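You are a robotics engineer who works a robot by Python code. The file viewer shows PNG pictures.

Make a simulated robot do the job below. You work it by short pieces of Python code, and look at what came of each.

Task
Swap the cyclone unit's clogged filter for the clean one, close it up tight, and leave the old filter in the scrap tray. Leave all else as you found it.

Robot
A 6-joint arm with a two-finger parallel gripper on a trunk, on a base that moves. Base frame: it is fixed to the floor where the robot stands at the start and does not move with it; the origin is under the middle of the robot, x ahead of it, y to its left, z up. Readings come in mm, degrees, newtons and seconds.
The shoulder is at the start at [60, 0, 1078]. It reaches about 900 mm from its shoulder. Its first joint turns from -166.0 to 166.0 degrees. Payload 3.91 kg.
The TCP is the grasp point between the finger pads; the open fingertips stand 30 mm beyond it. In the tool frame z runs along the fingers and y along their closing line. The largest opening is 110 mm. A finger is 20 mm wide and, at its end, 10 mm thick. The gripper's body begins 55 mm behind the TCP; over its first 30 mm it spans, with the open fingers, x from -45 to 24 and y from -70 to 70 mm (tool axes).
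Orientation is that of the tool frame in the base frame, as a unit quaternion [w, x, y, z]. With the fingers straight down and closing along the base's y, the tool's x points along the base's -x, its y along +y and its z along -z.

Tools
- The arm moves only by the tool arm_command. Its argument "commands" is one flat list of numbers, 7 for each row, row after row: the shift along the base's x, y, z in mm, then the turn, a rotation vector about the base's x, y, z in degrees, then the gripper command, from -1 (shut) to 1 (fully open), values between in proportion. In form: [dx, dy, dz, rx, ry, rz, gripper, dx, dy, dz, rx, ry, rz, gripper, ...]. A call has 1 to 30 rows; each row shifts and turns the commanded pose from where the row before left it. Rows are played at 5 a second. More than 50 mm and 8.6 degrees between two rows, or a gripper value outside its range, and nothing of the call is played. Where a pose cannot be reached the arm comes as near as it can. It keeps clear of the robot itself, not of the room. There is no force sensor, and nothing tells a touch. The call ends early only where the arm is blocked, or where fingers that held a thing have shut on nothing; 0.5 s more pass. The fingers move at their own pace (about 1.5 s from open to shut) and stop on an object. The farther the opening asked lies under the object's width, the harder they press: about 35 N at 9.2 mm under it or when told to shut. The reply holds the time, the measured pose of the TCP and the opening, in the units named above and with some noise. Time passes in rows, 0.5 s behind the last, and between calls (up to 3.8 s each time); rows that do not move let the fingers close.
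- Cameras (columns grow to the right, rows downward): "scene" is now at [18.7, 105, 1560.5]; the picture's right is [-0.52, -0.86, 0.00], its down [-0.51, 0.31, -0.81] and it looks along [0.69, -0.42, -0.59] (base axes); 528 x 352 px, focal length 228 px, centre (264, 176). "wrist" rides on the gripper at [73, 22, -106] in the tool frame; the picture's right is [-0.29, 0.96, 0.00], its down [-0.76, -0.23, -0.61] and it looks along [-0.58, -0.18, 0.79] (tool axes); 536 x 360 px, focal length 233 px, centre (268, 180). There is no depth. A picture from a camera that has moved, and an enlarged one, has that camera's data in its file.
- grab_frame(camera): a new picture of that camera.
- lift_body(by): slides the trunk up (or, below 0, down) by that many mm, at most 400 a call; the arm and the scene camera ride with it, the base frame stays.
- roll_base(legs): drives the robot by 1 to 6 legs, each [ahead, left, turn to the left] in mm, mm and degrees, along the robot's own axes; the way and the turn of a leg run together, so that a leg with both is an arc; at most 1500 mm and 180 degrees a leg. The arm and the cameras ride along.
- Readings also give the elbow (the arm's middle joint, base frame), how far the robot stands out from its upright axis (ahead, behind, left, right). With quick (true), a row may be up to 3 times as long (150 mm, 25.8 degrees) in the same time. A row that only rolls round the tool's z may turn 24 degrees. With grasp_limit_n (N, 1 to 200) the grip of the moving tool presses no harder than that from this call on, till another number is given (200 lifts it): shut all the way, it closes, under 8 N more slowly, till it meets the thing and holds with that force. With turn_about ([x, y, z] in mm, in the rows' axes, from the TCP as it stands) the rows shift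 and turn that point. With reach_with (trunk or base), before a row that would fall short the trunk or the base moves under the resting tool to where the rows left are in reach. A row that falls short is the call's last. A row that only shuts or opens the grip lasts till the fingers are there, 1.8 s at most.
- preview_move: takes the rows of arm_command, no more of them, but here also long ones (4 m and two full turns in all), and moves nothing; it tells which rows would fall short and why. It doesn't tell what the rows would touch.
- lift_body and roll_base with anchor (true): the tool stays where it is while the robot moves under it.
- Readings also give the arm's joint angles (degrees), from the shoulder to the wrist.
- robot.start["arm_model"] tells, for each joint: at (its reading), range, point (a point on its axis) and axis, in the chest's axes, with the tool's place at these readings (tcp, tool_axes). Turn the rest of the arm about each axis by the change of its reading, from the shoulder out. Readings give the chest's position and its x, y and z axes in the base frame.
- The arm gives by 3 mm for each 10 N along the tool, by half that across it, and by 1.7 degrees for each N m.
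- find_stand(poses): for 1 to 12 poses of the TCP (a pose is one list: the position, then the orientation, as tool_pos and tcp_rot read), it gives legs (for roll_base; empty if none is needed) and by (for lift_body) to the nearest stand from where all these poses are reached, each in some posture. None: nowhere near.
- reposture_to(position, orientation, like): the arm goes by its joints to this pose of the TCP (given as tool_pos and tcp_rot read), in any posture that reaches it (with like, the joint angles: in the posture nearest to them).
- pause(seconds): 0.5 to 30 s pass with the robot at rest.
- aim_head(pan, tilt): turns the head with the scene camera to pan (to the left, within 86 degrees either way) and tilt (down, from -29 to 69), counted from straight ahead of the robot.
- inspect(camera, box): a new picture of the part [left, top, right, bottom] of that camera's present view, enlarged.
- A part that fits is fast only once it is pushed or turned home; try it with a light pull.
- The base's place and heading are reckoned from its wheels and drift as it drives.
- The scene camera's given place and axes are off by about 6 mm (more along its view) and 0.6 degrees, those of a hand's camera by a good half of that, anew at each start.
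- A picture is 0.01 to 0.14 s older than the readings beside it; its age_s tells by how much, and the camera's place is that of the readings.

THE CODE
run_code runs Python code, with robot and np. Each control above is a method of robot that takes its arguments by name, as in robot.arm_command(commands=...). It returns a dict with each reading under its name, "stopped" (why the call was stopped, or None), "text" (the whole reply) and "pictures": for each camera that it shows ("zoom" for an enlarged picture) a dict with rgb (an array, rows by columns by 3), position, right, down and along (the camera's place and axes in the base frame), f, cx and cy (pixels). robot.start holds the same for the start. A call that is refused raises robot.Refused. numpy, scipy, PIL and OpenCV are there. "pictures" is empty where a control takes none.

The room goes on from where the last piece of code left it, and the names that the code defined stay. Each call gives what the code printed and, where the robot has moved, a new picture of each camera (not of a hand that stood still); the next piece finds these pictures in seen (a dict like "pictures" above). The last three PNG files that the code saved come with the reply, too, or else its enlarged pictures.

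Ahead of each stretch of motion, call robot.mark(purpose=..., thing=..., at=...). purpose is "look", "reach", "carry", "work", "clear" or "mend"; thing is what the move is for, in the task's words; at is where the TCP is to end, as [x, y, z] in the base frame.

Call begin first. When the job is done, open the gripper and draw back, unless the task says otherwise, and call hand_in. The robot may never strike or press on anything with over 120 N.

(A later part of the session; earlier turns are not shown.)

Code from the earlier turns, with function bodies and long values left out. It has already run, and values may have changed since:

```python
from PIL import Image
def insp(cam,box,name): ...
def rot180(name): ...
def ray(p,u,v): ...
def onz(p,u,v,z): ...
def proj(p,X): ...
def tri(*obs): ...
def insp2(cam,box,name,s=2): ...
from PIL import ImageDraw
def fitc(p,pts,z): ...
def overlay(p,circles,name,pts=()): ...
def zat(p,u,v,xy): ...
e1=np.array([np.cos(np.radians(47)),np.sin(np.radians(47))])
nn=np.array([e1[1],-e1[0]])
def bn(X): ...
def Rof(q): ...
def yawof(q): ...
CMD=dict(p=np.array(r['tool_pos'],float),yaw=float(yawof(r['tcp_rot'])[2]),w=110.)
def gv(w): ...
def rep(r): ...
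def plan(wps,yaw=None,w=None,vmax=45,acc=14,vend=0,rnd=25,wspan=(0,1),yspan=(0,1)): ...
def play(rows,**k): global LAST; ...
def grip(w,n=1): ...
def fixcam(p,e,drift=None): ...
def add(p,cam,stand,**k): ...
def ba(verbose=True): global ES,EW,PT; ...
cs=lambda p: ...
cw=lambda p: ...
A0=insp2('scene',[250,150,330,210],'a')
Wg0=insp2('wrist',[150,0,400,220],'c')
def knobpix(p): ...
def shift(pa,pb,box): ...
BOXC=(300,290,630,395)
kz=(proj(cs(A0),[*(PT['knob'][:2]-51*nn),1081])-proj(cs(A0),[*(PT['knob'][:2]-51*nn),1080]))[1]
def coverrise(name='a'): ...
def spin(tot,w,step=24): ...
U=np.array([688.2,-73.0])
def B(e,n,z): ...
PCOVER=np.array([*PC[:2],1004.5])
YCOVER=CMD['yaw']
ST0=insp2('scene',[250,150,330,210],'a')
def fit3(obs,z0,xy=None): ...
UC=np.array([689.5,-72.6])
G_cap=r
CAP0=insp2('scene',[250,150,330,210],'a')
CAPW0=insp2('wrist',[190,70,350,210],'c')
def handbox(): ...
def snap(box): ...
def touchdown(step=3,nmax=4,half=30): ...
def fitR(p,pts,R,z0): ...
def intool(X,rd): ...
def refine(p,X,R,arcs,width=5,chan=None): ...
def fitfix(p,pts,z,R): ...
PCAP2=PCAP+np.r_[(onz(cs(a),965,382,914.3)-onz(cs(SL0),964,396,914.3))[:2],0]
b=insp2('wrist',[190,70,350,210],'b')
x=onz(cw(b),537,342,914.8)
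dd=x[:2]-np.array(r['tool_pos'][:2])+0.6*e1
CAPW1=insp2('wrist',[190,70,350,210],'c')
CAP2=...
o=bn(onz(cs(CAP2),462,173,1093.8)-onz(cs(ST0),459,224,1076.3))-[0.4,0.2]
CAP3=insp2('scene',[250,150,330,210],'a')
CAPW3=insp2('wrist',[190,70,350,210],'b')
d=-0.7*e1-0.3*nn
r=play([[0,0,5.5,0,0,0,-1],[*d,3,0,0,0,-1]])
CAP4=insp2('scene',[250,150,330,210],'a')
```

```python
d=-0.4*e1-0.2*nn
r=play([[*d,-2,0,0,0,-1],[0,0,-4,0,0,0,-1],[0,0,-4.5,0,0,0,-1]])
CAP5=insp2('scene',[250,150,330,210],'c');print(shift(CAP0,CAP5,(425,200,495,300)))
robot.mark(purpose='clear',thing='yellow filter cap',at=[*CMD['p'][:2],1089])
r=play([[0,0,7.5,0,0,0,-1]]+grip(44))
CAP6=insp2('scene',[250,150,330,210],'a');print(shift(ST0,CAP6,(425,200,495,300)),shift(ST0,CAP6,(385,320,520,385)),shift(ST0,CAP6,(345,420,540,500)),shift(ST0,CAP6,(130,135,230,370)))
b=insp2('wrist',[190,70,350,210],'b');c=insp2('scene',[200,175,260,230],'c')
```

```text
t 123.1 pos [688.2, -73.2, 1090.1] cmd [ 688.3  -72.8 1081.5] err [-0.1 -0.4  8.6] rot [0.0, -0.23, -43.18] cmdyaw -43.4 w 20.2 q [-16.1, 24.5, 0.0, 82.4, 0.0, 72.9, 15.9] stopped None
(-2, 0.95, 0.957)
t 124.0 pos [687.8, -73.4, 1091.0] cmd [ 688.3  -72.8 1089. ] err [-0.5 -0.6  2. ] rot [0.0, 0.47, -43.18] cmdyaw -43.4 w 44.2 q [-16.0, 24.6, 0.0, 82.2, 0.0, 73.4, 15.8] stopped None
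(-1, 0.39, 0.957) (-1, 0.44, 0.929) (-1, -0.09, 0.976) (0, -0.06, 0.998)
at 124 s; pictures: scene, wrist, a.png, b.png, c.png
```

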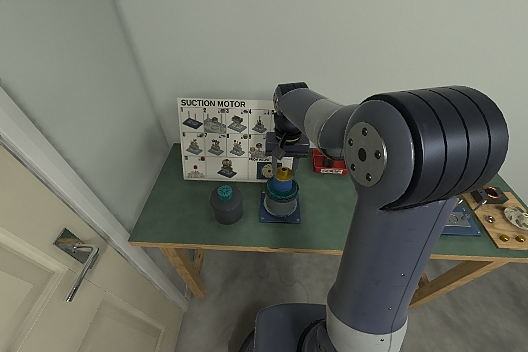

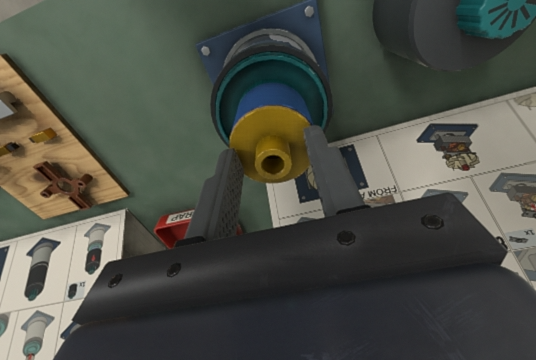

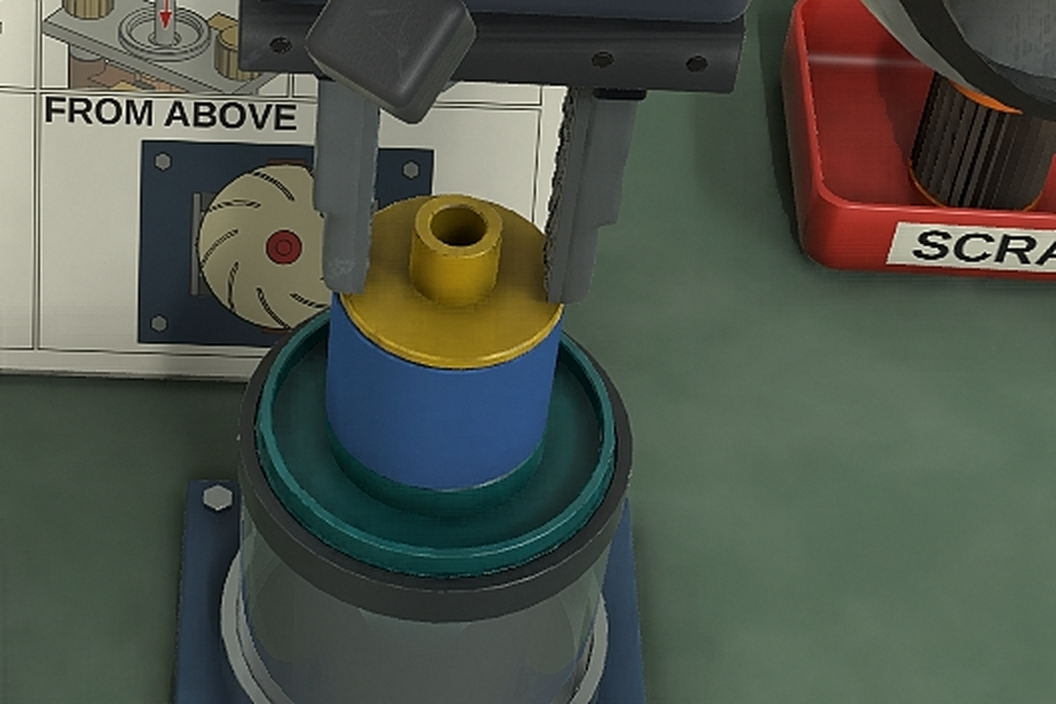

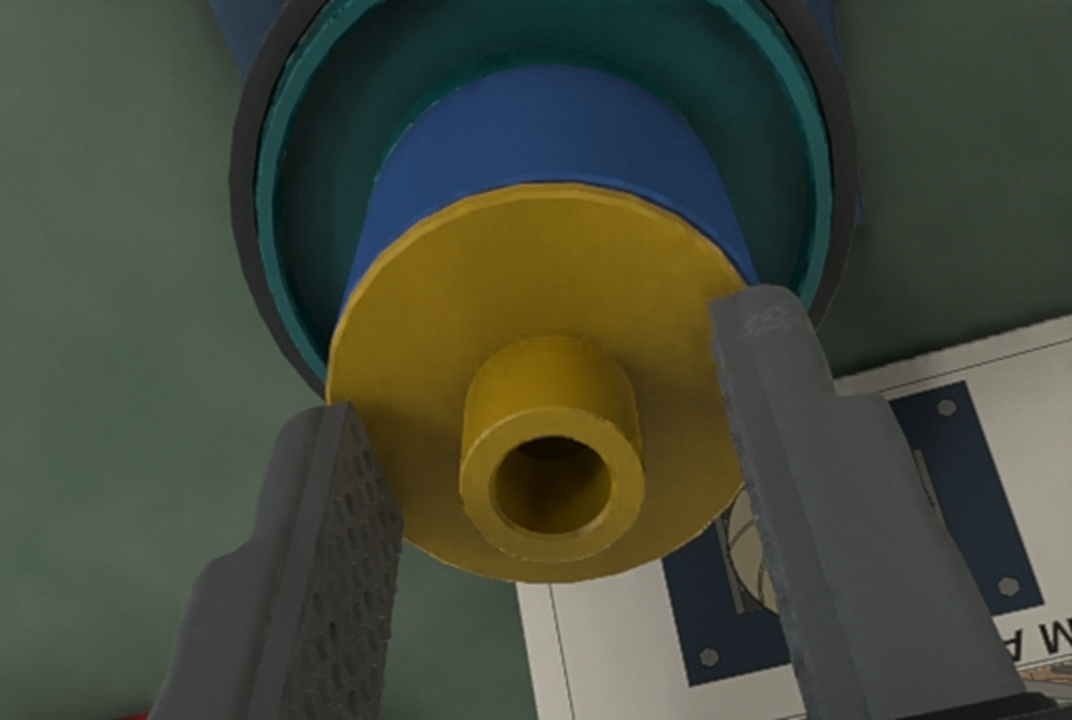

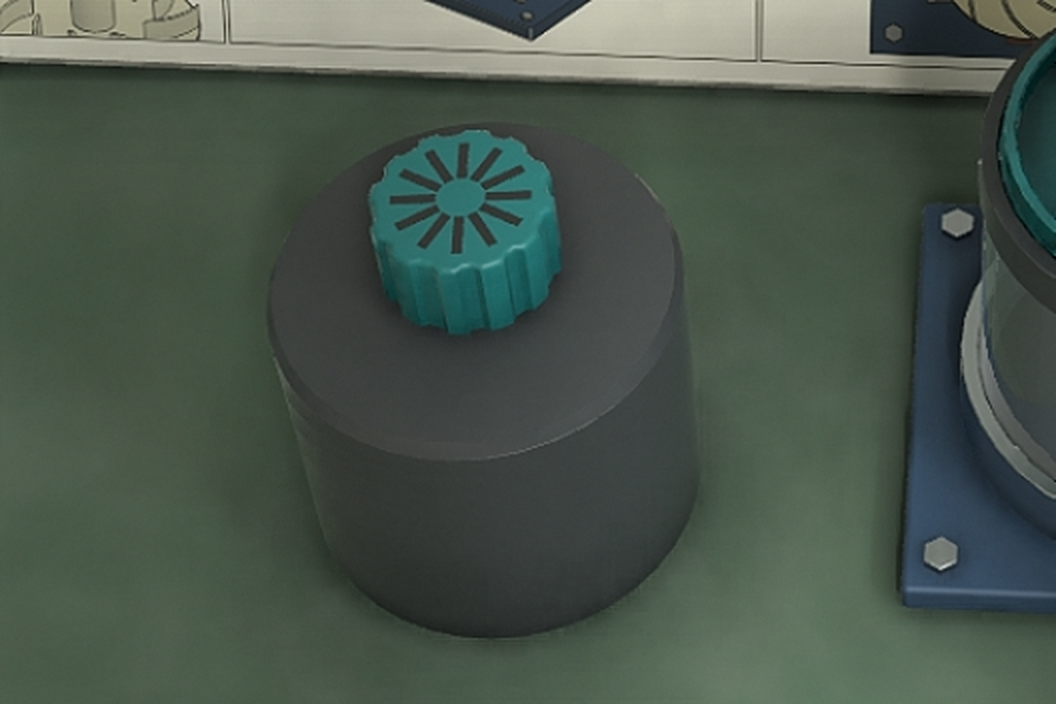

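```python
print(onz(cs(c),460,197,999.5))
robot.mark(purpose='reach',thing='cyclone unit cover',at=list(PCOVER))
r=play(plan([[*CMD['p'][:2],1150],[*PCOVER[:2],1150],[*PCOVER[:2],1042]],yaw=YCOVER,w=66,rnd=[30,65],vmax=35,acc=10,yspan=(.17,1),wspan=(.3,.6)))
b=insp2('wrist',[150,0,400,220],'b')
x=knobpix(b);print(x)
```

```text
[788.5  77.4 999.5]
t 128.8 pos [789.8, 76.2, 1044.3] cmd [ 789.7   77.1 1042. ] err [ 0.1 -0.9  2.3] rot [0.12, -0.12, 51.7] cmdyaw 51.6 w 65.5 q [-37.5, 35.4, 0.0, 74.7, 0.0, 69.9, -57.6] stopped None
[  421   316   203   222 26347]
at 129 s; pictures: scene, wrist, b.png
```

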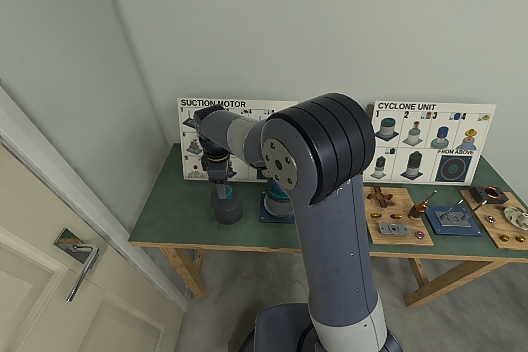

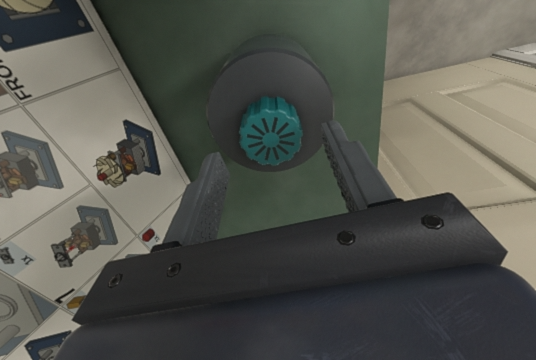

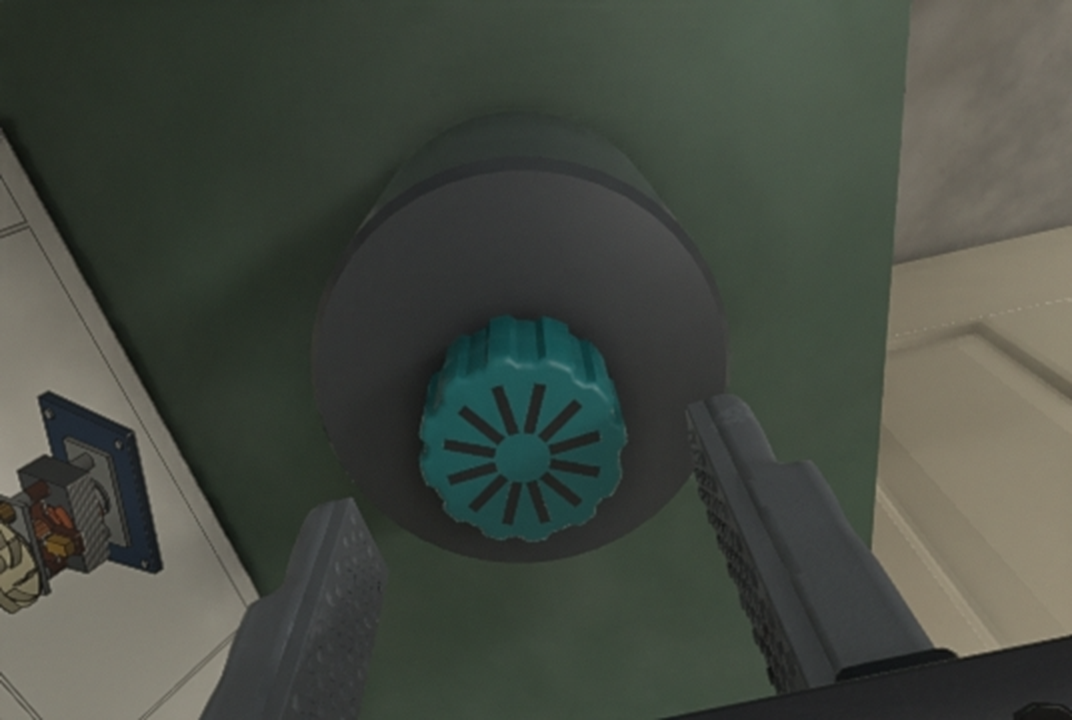

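```python
x=onz(cw(b),523,457,999.5);print(x,intool(x,r))
r=play(plan([PCOVER],acc=8)+grip(0),grasp_limit_n=200)
CW1=insp2('wrist',[150,0,400,220],'c');print(shift(Wg0,CW1,(440,470,620,640)))
if 41<r['grip_width']<46:
    T=np.array([689.2,-72.6])
    robot.mark(purpose='carry',thing='cyclone unit cover',at=[*T,1126])
    rows=plan([[*PCOVER[:2],1255],[*T,1255],[*T,1134]],yaw=141,rnd=[75,28],vmax=32,acc=8,yspan=(.08,.8))
    r=play(rows)
    C2=coverrise('a');CW2=insp2('wrist',[150,0,400,220],'b')
```

```text
[788.5  77.6 999.5] [-0.2  1.9 44.8]
t 131.2 pos [790.0, 76.9, 1005.1] cmd [ 789.7   77.1 1004.5] err [ 0.3 -0.2  0.6] rot [0.0, 0.36, 51.7] cmdyaw 51.6 w 43.4 q [-37.4, 38.3, 0.0, 77.0, -0.1, 64.8, -57.6] stopped None
(-1, -1.04, 0.773)
t 136.3 pos [689.1, -72.9, 1136.5] cmd [ 689.2  -72.6 1134. ] err [-0.1 -0.3  2.5] rot [0.15, -0.3, 140.99] cmdyaw 141.0 w 43.4 q [-16.0, 22.5, 0.0, 76.9, 0.2, 80.8, -168.2] stopped None
cover shift (9, -40.0, 0.715) rise mm 14.39 bg (0, -0.01, 0.993)
at 136 s; pictures: scene, wrist, c.png, a.png, b.png
```

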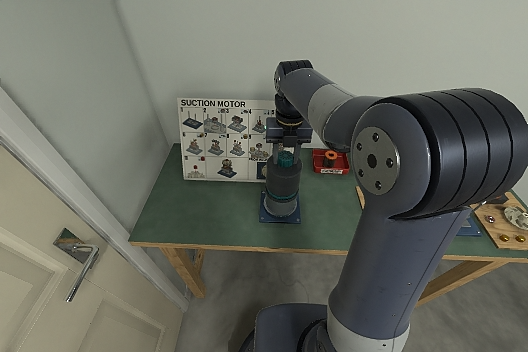

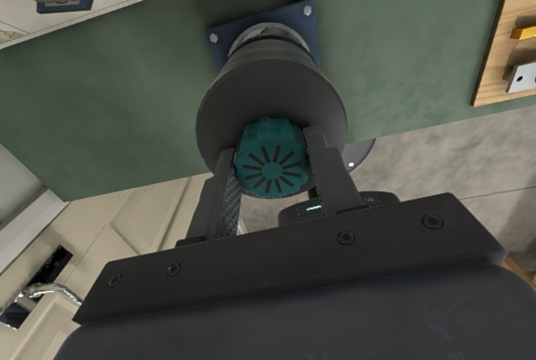

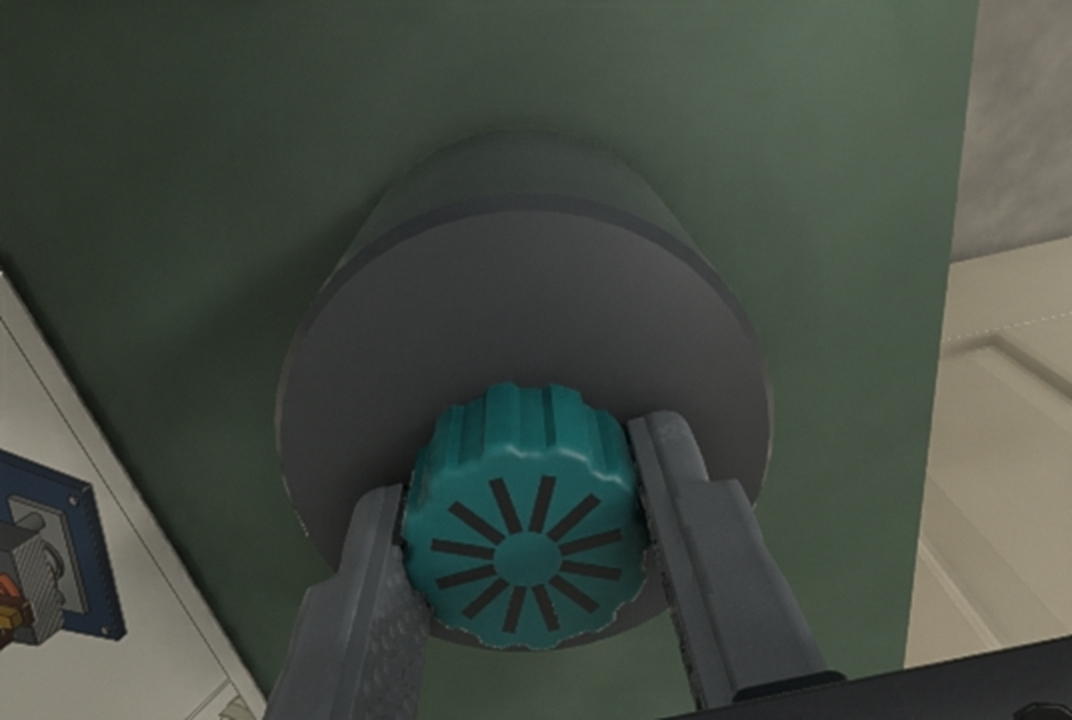

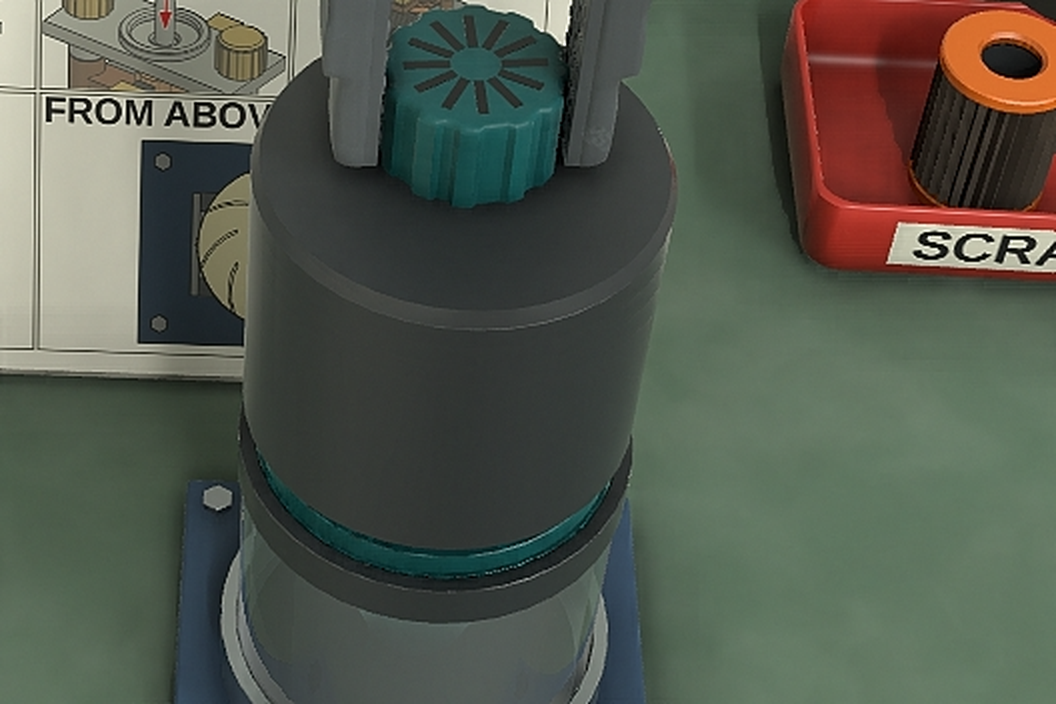

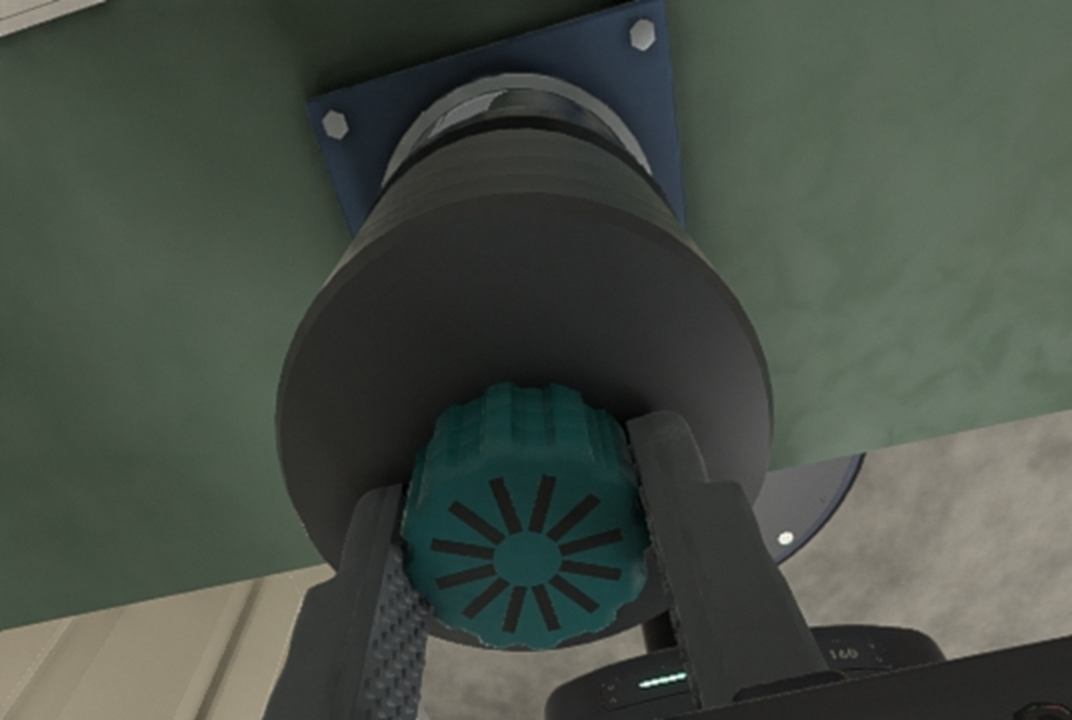

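```python
p=cs(C2)
cb=refine(p,np.r_[U,1010.5],51,[(-62,62)],width=9,chan=(-1,.5,.5))
rg=refine(p,np.r_[U,995.5],53.2,[(-50,50)],width=6)
im=Image.fromarray(C2['rgb']).copy();dr=ImageDraw.Draw(im)
for q in cb: dr.ellipse([q[0]-1.5,q[1]-1.5,q[0]+1.5,q[1]+1.5],fill=(255,255,0))
im.save('a.png')
for z in (1009,1010,1011,1012): print(z,fitc(p,cb,z),bn(fitfix(p,cb,z,51.2)-U))
k0=onz(cs(A0),472,111,1115)
for dz in (14,15,16): print(dz,bn(onz(p,476,64,1115+dz)-k0))
print('ring',fitc(p,[(239,432),(632,445),(445,591),(330,561),(560,558),(270,510),(610,508)],995.5))
b=insp2('scene',[258,176,306,208],'b')
```

```text
1009 (array([689.7, -73.9,  52.3]), 0.35) [0.3 0.4]
1010 (array([689.2, -73.3,  52.2]), 0.35) [ 0.4 -0.3]
1011 (array([688.6, -72.7,  52.1]), 0.35) [ 0.5 -1. ]
1012 (array([688., -72.,  52.]), 0.34) [ 0.6 -1.8]
14 [0.  1.1]
15 [0.1 0.1]
16 [ 0.2 -1. ]
ring (array([688.6, -72.3,  52.8]), 0.43)
at 136 s; pictures: a.png, b.png
```

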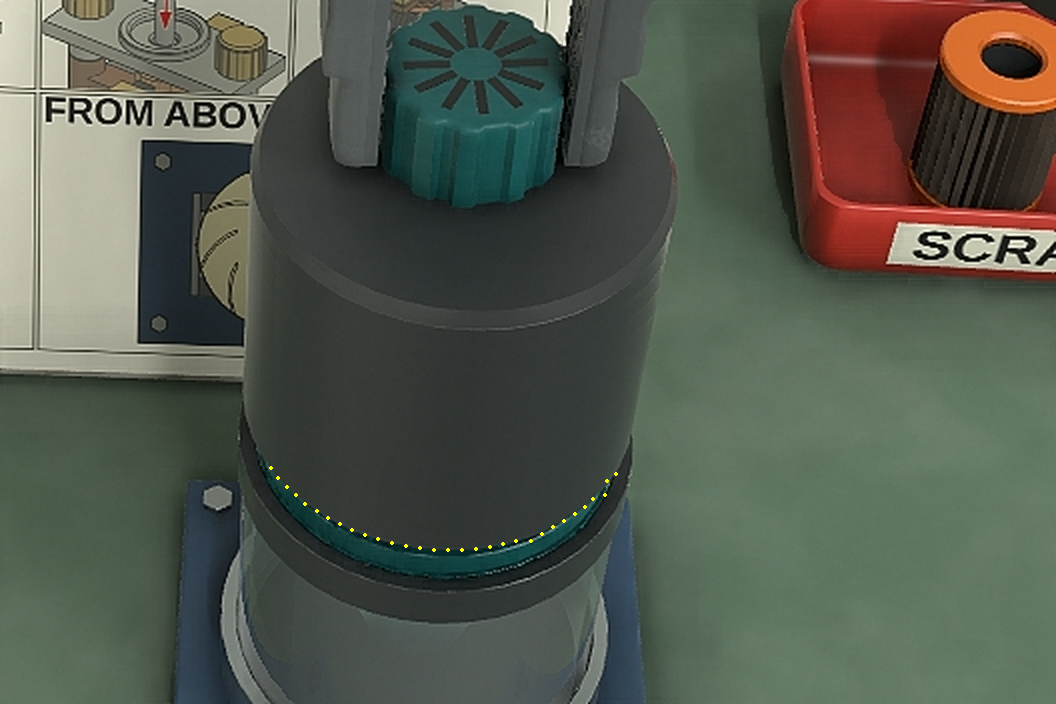

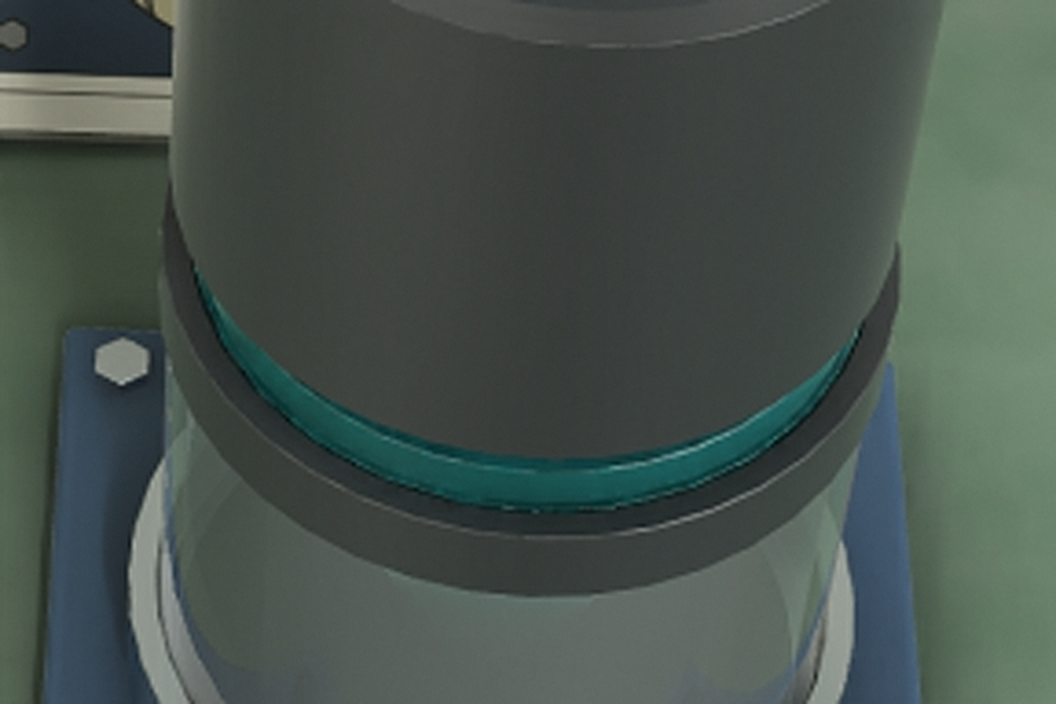

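```python
robot.mark(purpose='work',thing='cyclone unit cover',at=[689.2,-72.6,1120])
r=play([[0,0,x,0,0,0,-1] for x in (-3,-4,-3,-2)])
C3=coverrise('a')
```

```text
t 137.2 pos [687.3, -74.1, 1125.1] cmd [ 689.2  -72.6 1122. ] err [-1.9 -1.5  3.1] rot [0.15, -0.0, 141.32] cmdyaw 141.0 w 43.4 q [-16.0, 22.8, 0.0, 78.3, 0.1, 79.0, -168.6] stopped None
cover shift (-1, -14.18, 0.947) rise mm 5.1 bg (-1, 0.01, 0.986)
at 137 s; pictures: scene, wrist, a.png
```

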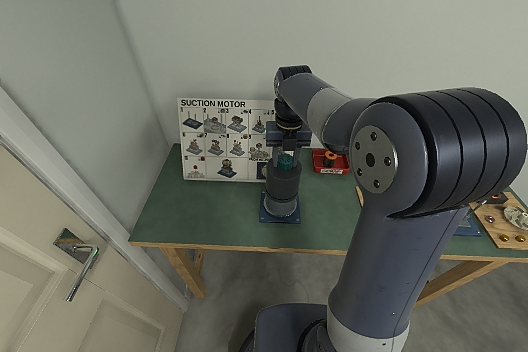

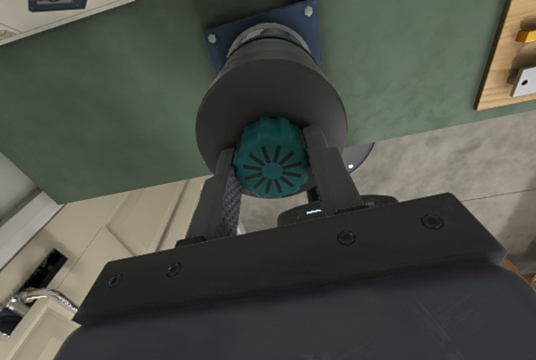

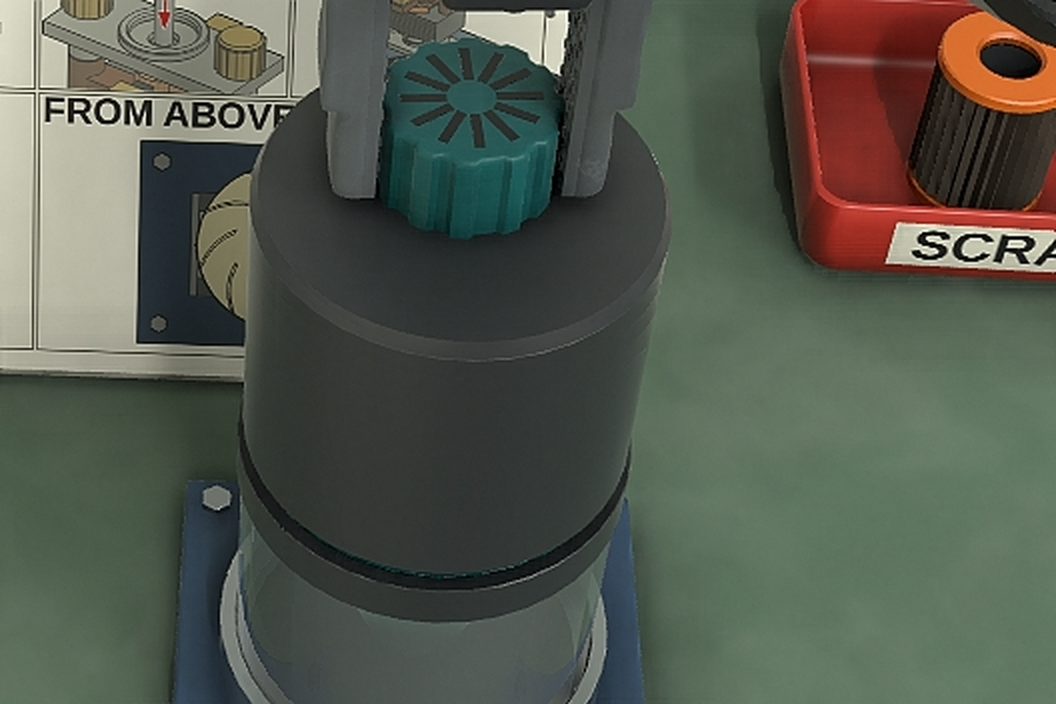

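```python
r=play([[0,0,-1.5,0,0,-6,-1]]+spin(-159,0,20));IN=165
C3=coverrise('a');rise=shift(A0,C3,BOXC)[1]/kz;print('expected',5.05-IN/90)
if rise<4.0:
    r=play([[0,0,-1.8,0,0,-8,-1]]+spin(-160,0,20));IN+=168
    C3=coverrise('a');print('expected',5.05-IN/90)
CW3=insp2('wrist',[150,0,400,220],'b')
```

```text
t 139.6 pos [688.1, -73.4, 1124.0] cmd [ 689.2  -72.6 1120.5] err [-1.1 -0.8  3.5] rot [0.0, 0.0, -23.54] cmdyaw -24.0 w 43.4 q [-16.0, 22.9, 0.0, 78.5, 0.0, 78.4, -3.8] stopped None
cover shift (2, -9.63, 0.917) rise mm 3.46 bg (0, -0.04, 0.991)
expected 3.216666666666667
t 141.9 pos [687.4, -73.5, 1121.7] cmd [ 689.2  -72.6 1118.7] err [-1.8 -0.9  3. ] rot [0.34, -0.0, 168.18] cmdyaw -192.0 w 43.4 q [-16.0, 23.1, 0.0, 78.6, 0.0, 78.5, 164.5] stopped None
cover shift (-1, -4.95, 0.913) rise mm 1.78 bg (-1, -0.18, 0.977)
expected 1.3499999999999996
at 142 s; pictures: scene, wrist, a.png, b.png
```

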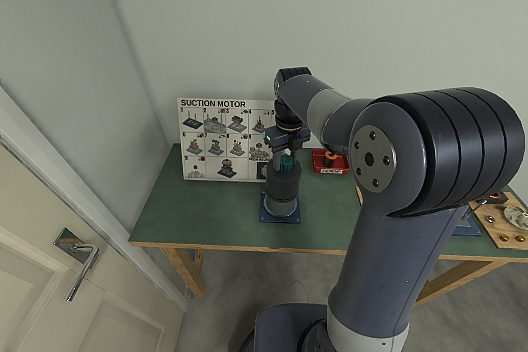

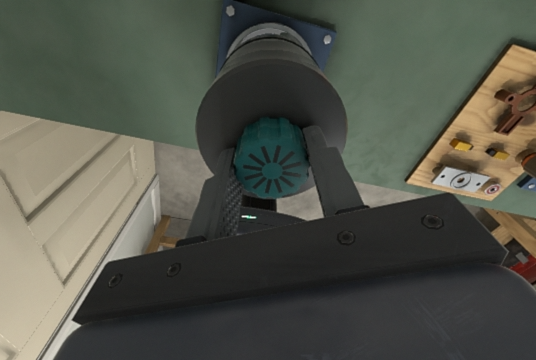

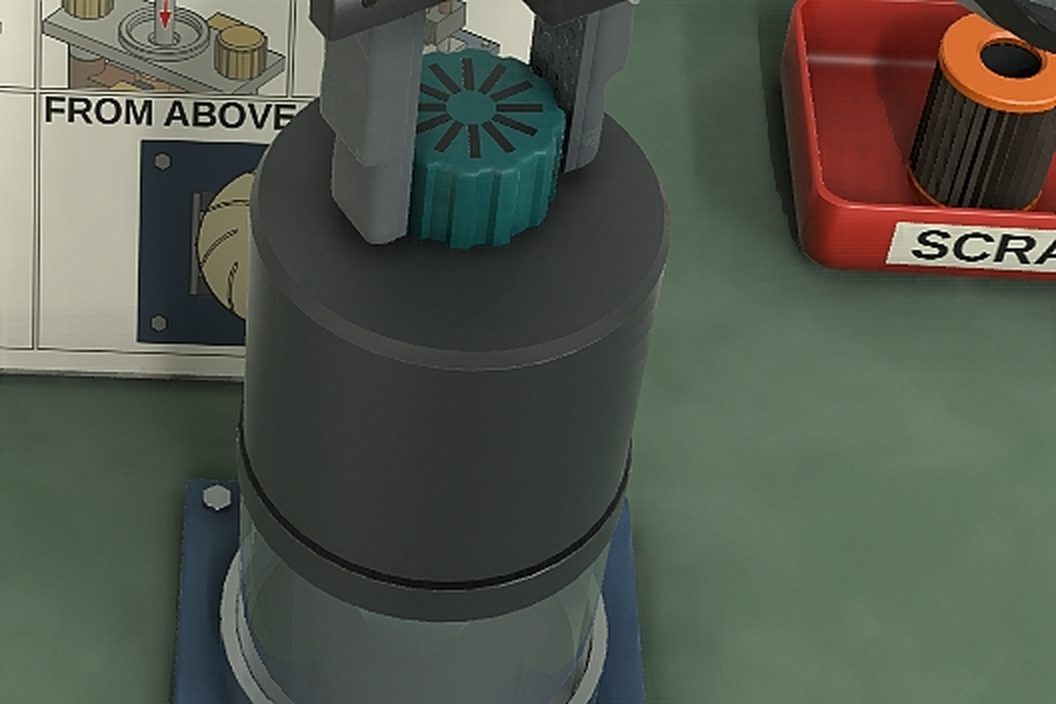

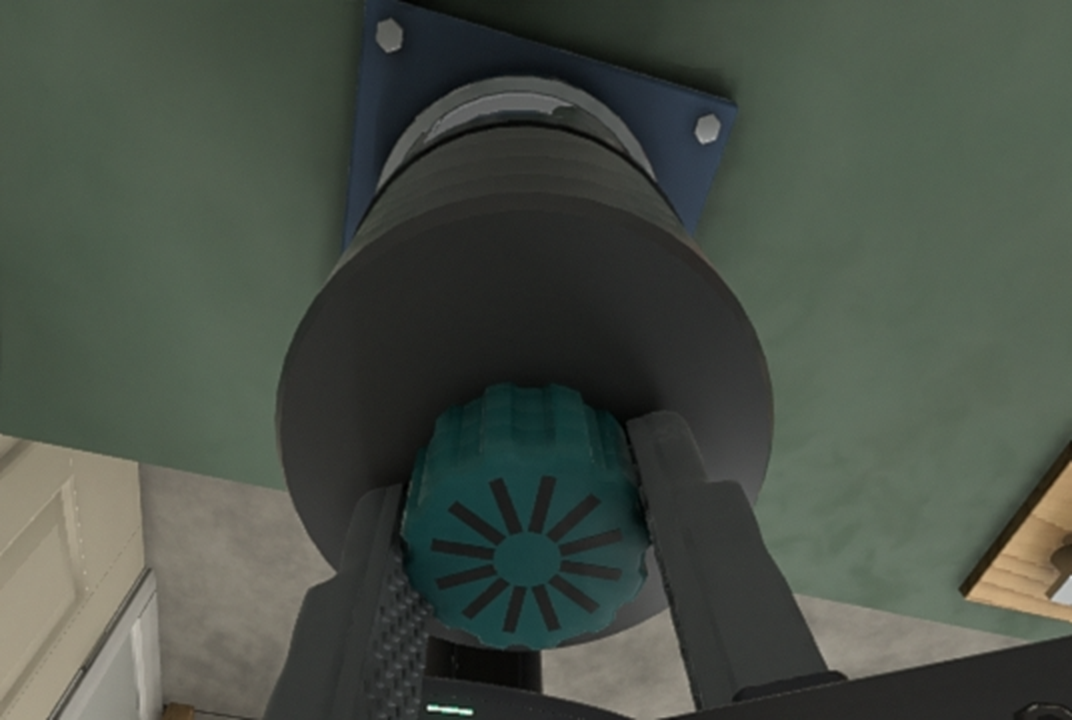

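```python
robot.mark(purpose='reach',thing='cyclone unit cover',at=[689.2,-72.6,1121.5])
r=play([[0,0,2.8,0,0,0,gv(44)]]+grip(62)+spin(240,62,23.8)+grip(0))
CW4=insp2('wrist',[225,115,320,205],'c')
C3=coverrise('a')
robot.mark(purpose='work',thing='cyclone unit cover',at=[689.2,-72.6,1120])
r=play([[0,0,-3,0,0,-6,-1]]+spin(-99,0,16));IN+=105
C3=coverrise('a');print(IN,'expected',5.05-IN/90)
CW5=insp2('wrist',[225,115,320,205],'b')
```

```text
t 146.2 pos [688.7, -72.7, 1122.2] cmd [ 689.2  -72.6 1121.5] err [-0.5 -0.1  0.7] rot [0.12, 0.24, 48.41] cmdyaw 48.0 w 43.5 q [-16.1, 23.1, 0.0, 78.3, 0.0, 78.7, -75.6] stopped None
cover shift (-1, -4.4, 0.888) rise mm 1.58 bg (0, -0.15, 0.993)
t 148.4 pos [689.2, -74.5, 1121.2] cmd [ 689.2  -72.6 1118.5] err [ 0.  -1.9  2.7] rot [0.12, 0.0, -56.21] cmdyaw -57.0 w 43.5 q [-15.9, 23.1, 0.0, 78.5, 0.2, 78.3, 28.6] stopped None
cover shift (-2, -0.96, 0.916) rise mm 0.35 bg (-1, -0.03, 0.985)
438 expected 0.18333333333333357
at 148 s; pictures: scene, wrist, c.png, a.png, b.png
```

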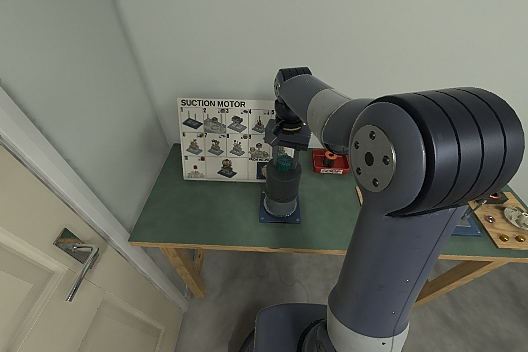

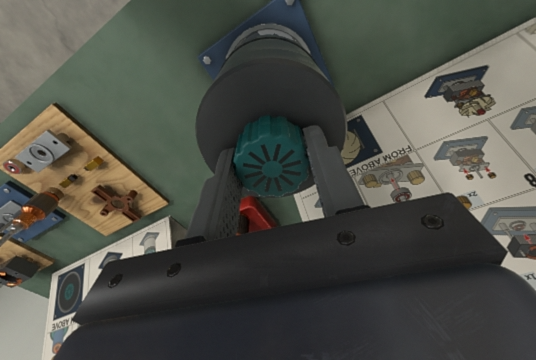

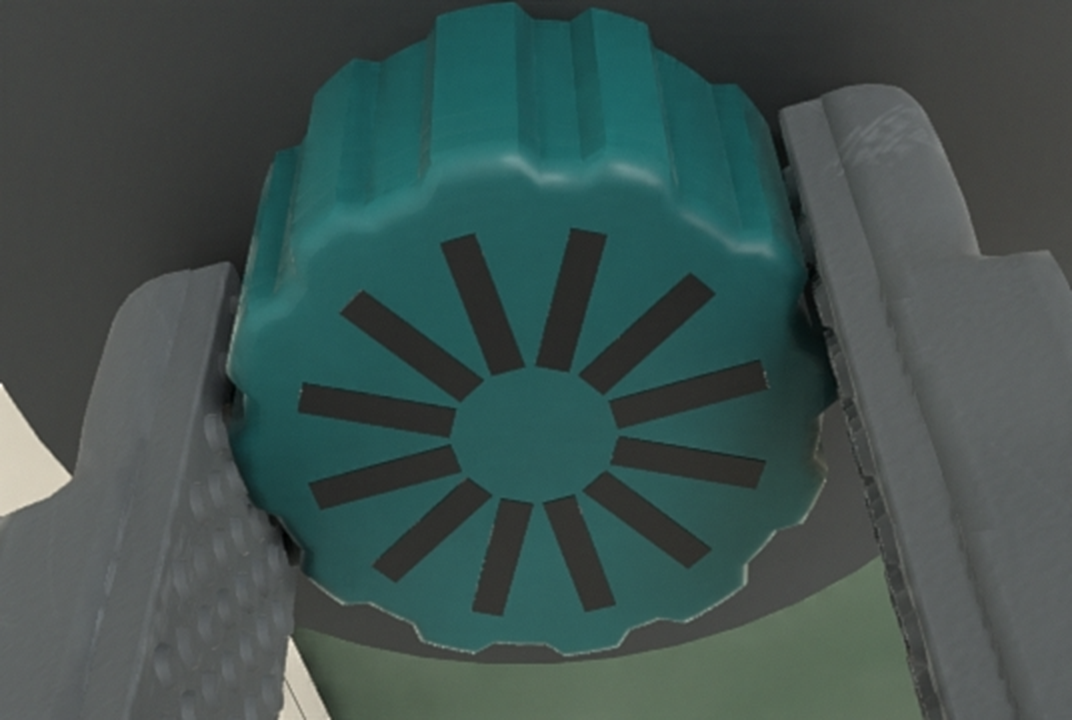

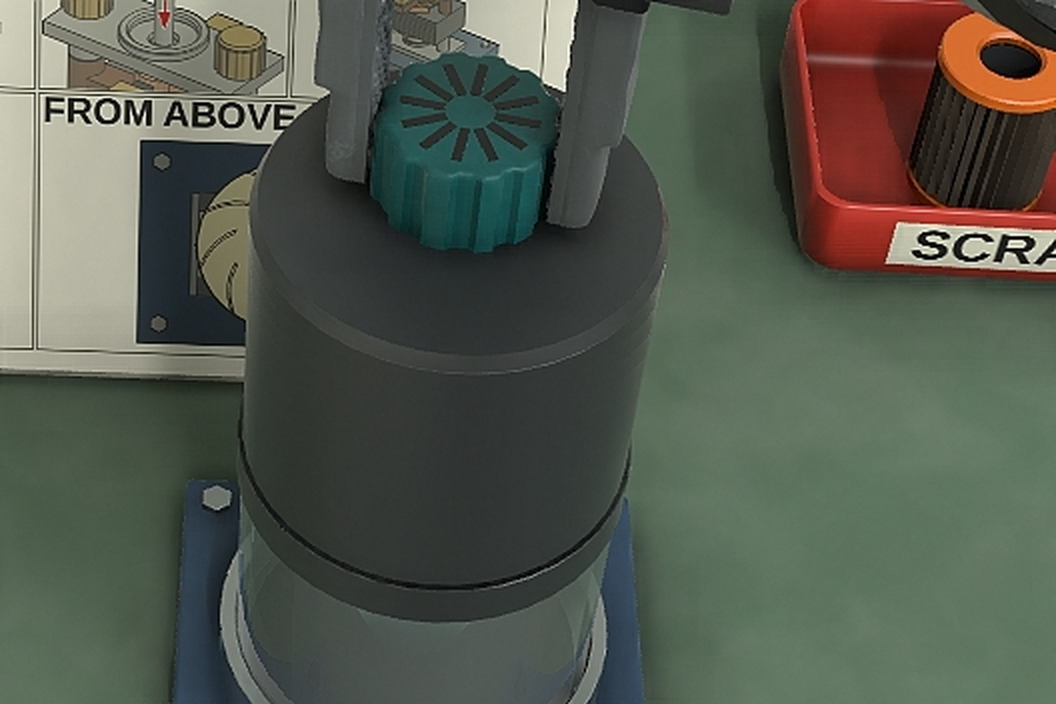

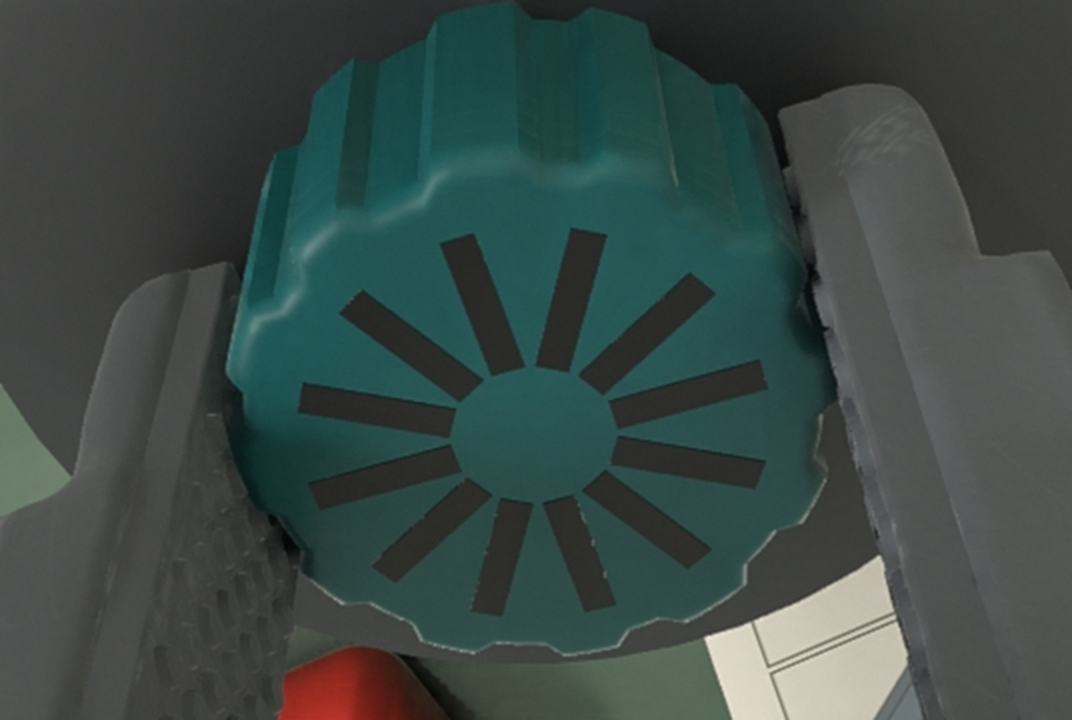

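```python
from scipy.ndimage import map_coordinates
def spoke(p,cpx,z):
    """world angle of the spokes mod 30"""
    c=onz(p,*cpx,z);t=np.radians(np.arange(0,360,1.));G=p['rgb'][...,1].astype(float)-p['rgb'][...,0];S=0
    for R in (9,11,13,15):
        q=proj(p,c+np.stack([R*np.cos(t),R*np.sin(t),0*t],1))
        S=S+(-map_coordinates(G,[q[:,1],q[:,0]],order=1)*np.exp(12j*t)).sum()
    return np.degrees(np.angle(S))/12
def wrap(a): return (a+15)%30-15
def wsp():
    p=insp2('wrist',[225,115,320,205],'b');q=cw(CW5);q['rgb']=p['rgb'];return spoke(q,(534,434),1115)
s0=spoke(cw(CW5),(534,434),1115);print('first',spoke(cs(A0),(472,111),1115),'now',spoke(cs(C3),(470,112),1115))
for i in range(5):
    r=play([[0,0,0,0,0,-5,-1]]*2);IN+=10
    lag=yawof(r['tcp_rot'])[2]-CMD['yaw'];slip=wrap(wsp()-s0)
    print(IN,'lag',round(lag,2),'slip',round(slip,2))
    if lag>1.8 or abs(slip)>2 or r['stopped']: break
C3=coverrise('a');print(spoke(cs(C3),(471,112),1115))
```

```text
first -12.201497342190398 now 5.192951138082363
t 149.1 pos [689.0, -74.6, 1121.1] cmd [ 689.2  -72.6 1118.5] err [-0.2 -2.   2.6] rot [0.12, 0.0, -65.92] cmdyaw -67.0 w 43.5 q [-15.9, 23.1, 0.0, 78.6, 0.2, 78.2, 38.4] stopped None
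448 lag 1.08 slip 0.06
t 149.8 pos [688.8, -74.3, 1120.9] cmd [ 689.2  -72.6 1118.5] err [-0.4 -1.7  2.4] rot [-0.12, -0.12, -75.05] cmdyaw -77.0 w 43.5 q [-16.0, 23.0, 0.0, 78.8, -0.1, 78.1, 47.8] stopped None
458 lag 1.95 slip 5.41
cover shift (-2, -0.16, 0.951) rise mm 0.06 bg (-1, -0.03, 0.985)
-8.373065364578483
at 150 s; pictures: scene, wrist, b.png, a.png
```

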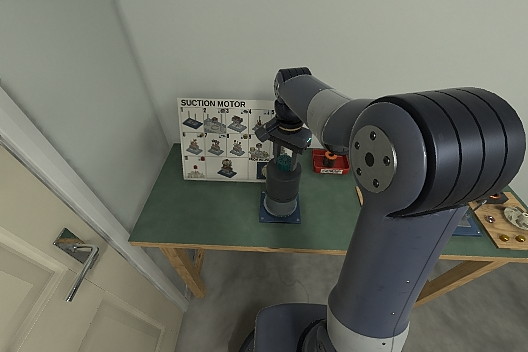

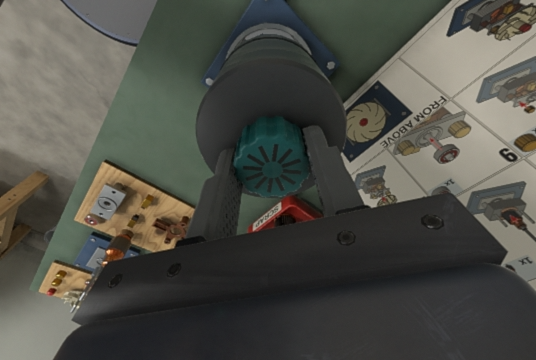

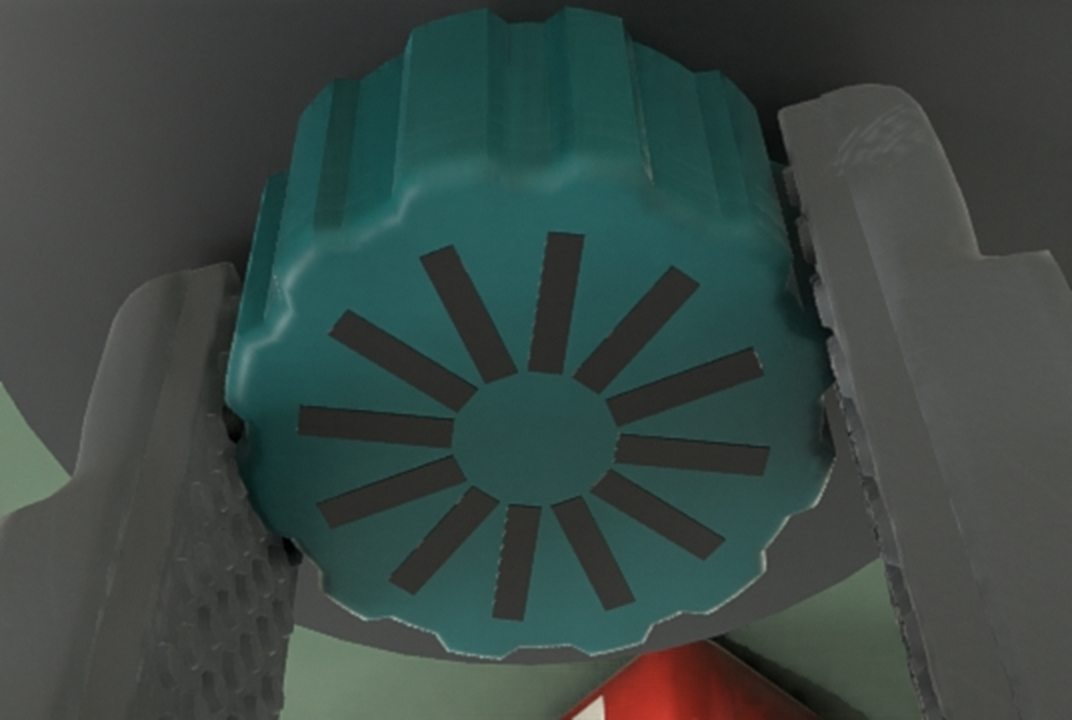

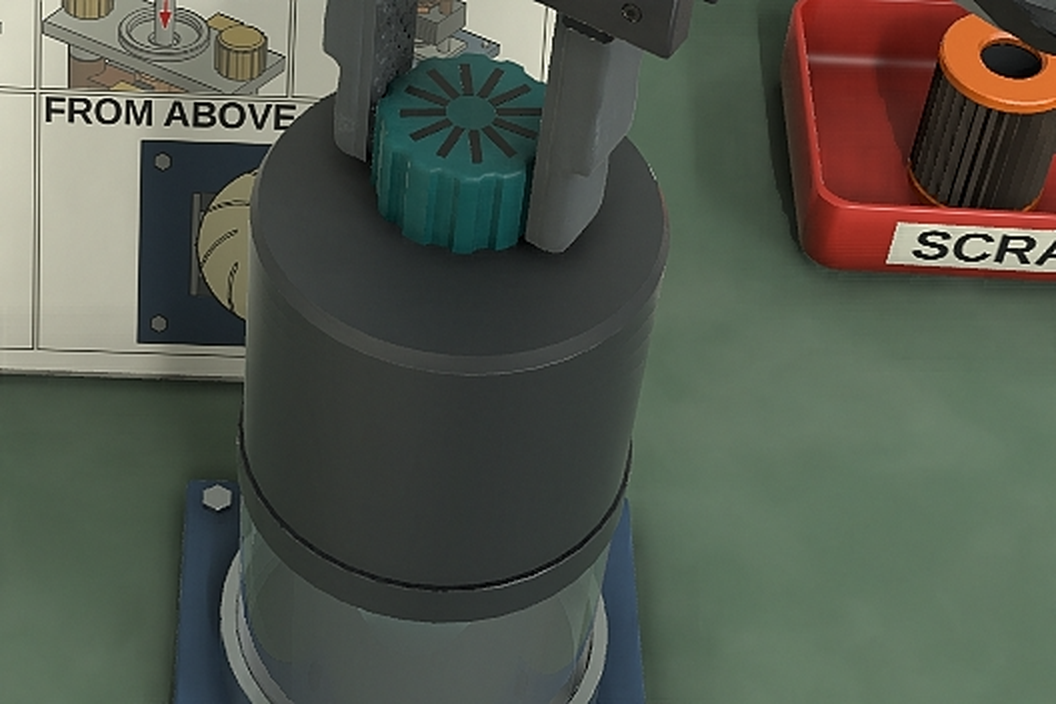

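```python
r=play([[0,0,0,0,0,-5,-1]]);print('slip',wrap(wsp()-s0))
C3=coverrise('a');print(spoke(cs(C3),(471,112),1115))
r=play([[0,0,2,0,0,1,-1],[0,0,3,0,0,0,-1]])
C4=coverrise('a');print(spoke(cs(C4),(471,112),1115))
```

```text
t 150.3 pos [688.7, -73.1, 1122.4] cmd [ 689.2  -72.6 1118.5] err [-0.5 -0.5  3.9] rot [-0.25, -0.25, -79.61] cmdyaw -82.0 w 43.5 q [-16.1, 22.9, 0.0, 78.8, -0.3, 78.1, 52.4] stopped None
slip 9.864407075836716
cover shift (-2, -0.26, 0.943) rise mm 0.09 bg (-1, -0.04, 0.985)
-8.368098573245815
t 150.8 pos [688.8, -73.0, 1122.5] cmd [ 689.2  -72.6 1123.5] err [-0.4 -0.4 -1. ] rot [-0.25, -0.25, -79.61] cmdyaw -81.0 w 43.6 q [-16.2, 22.9, 0.0, 78.8, -0.3, 78.1, 52.5] stopped None
cover shift (-1, -0.95, 0.916) rise mm 0.34 bg (-1, -0.19, 0.978)
-8.40514775531623
at 151 s; pictures: scene, wrist, b.png, a.png
```

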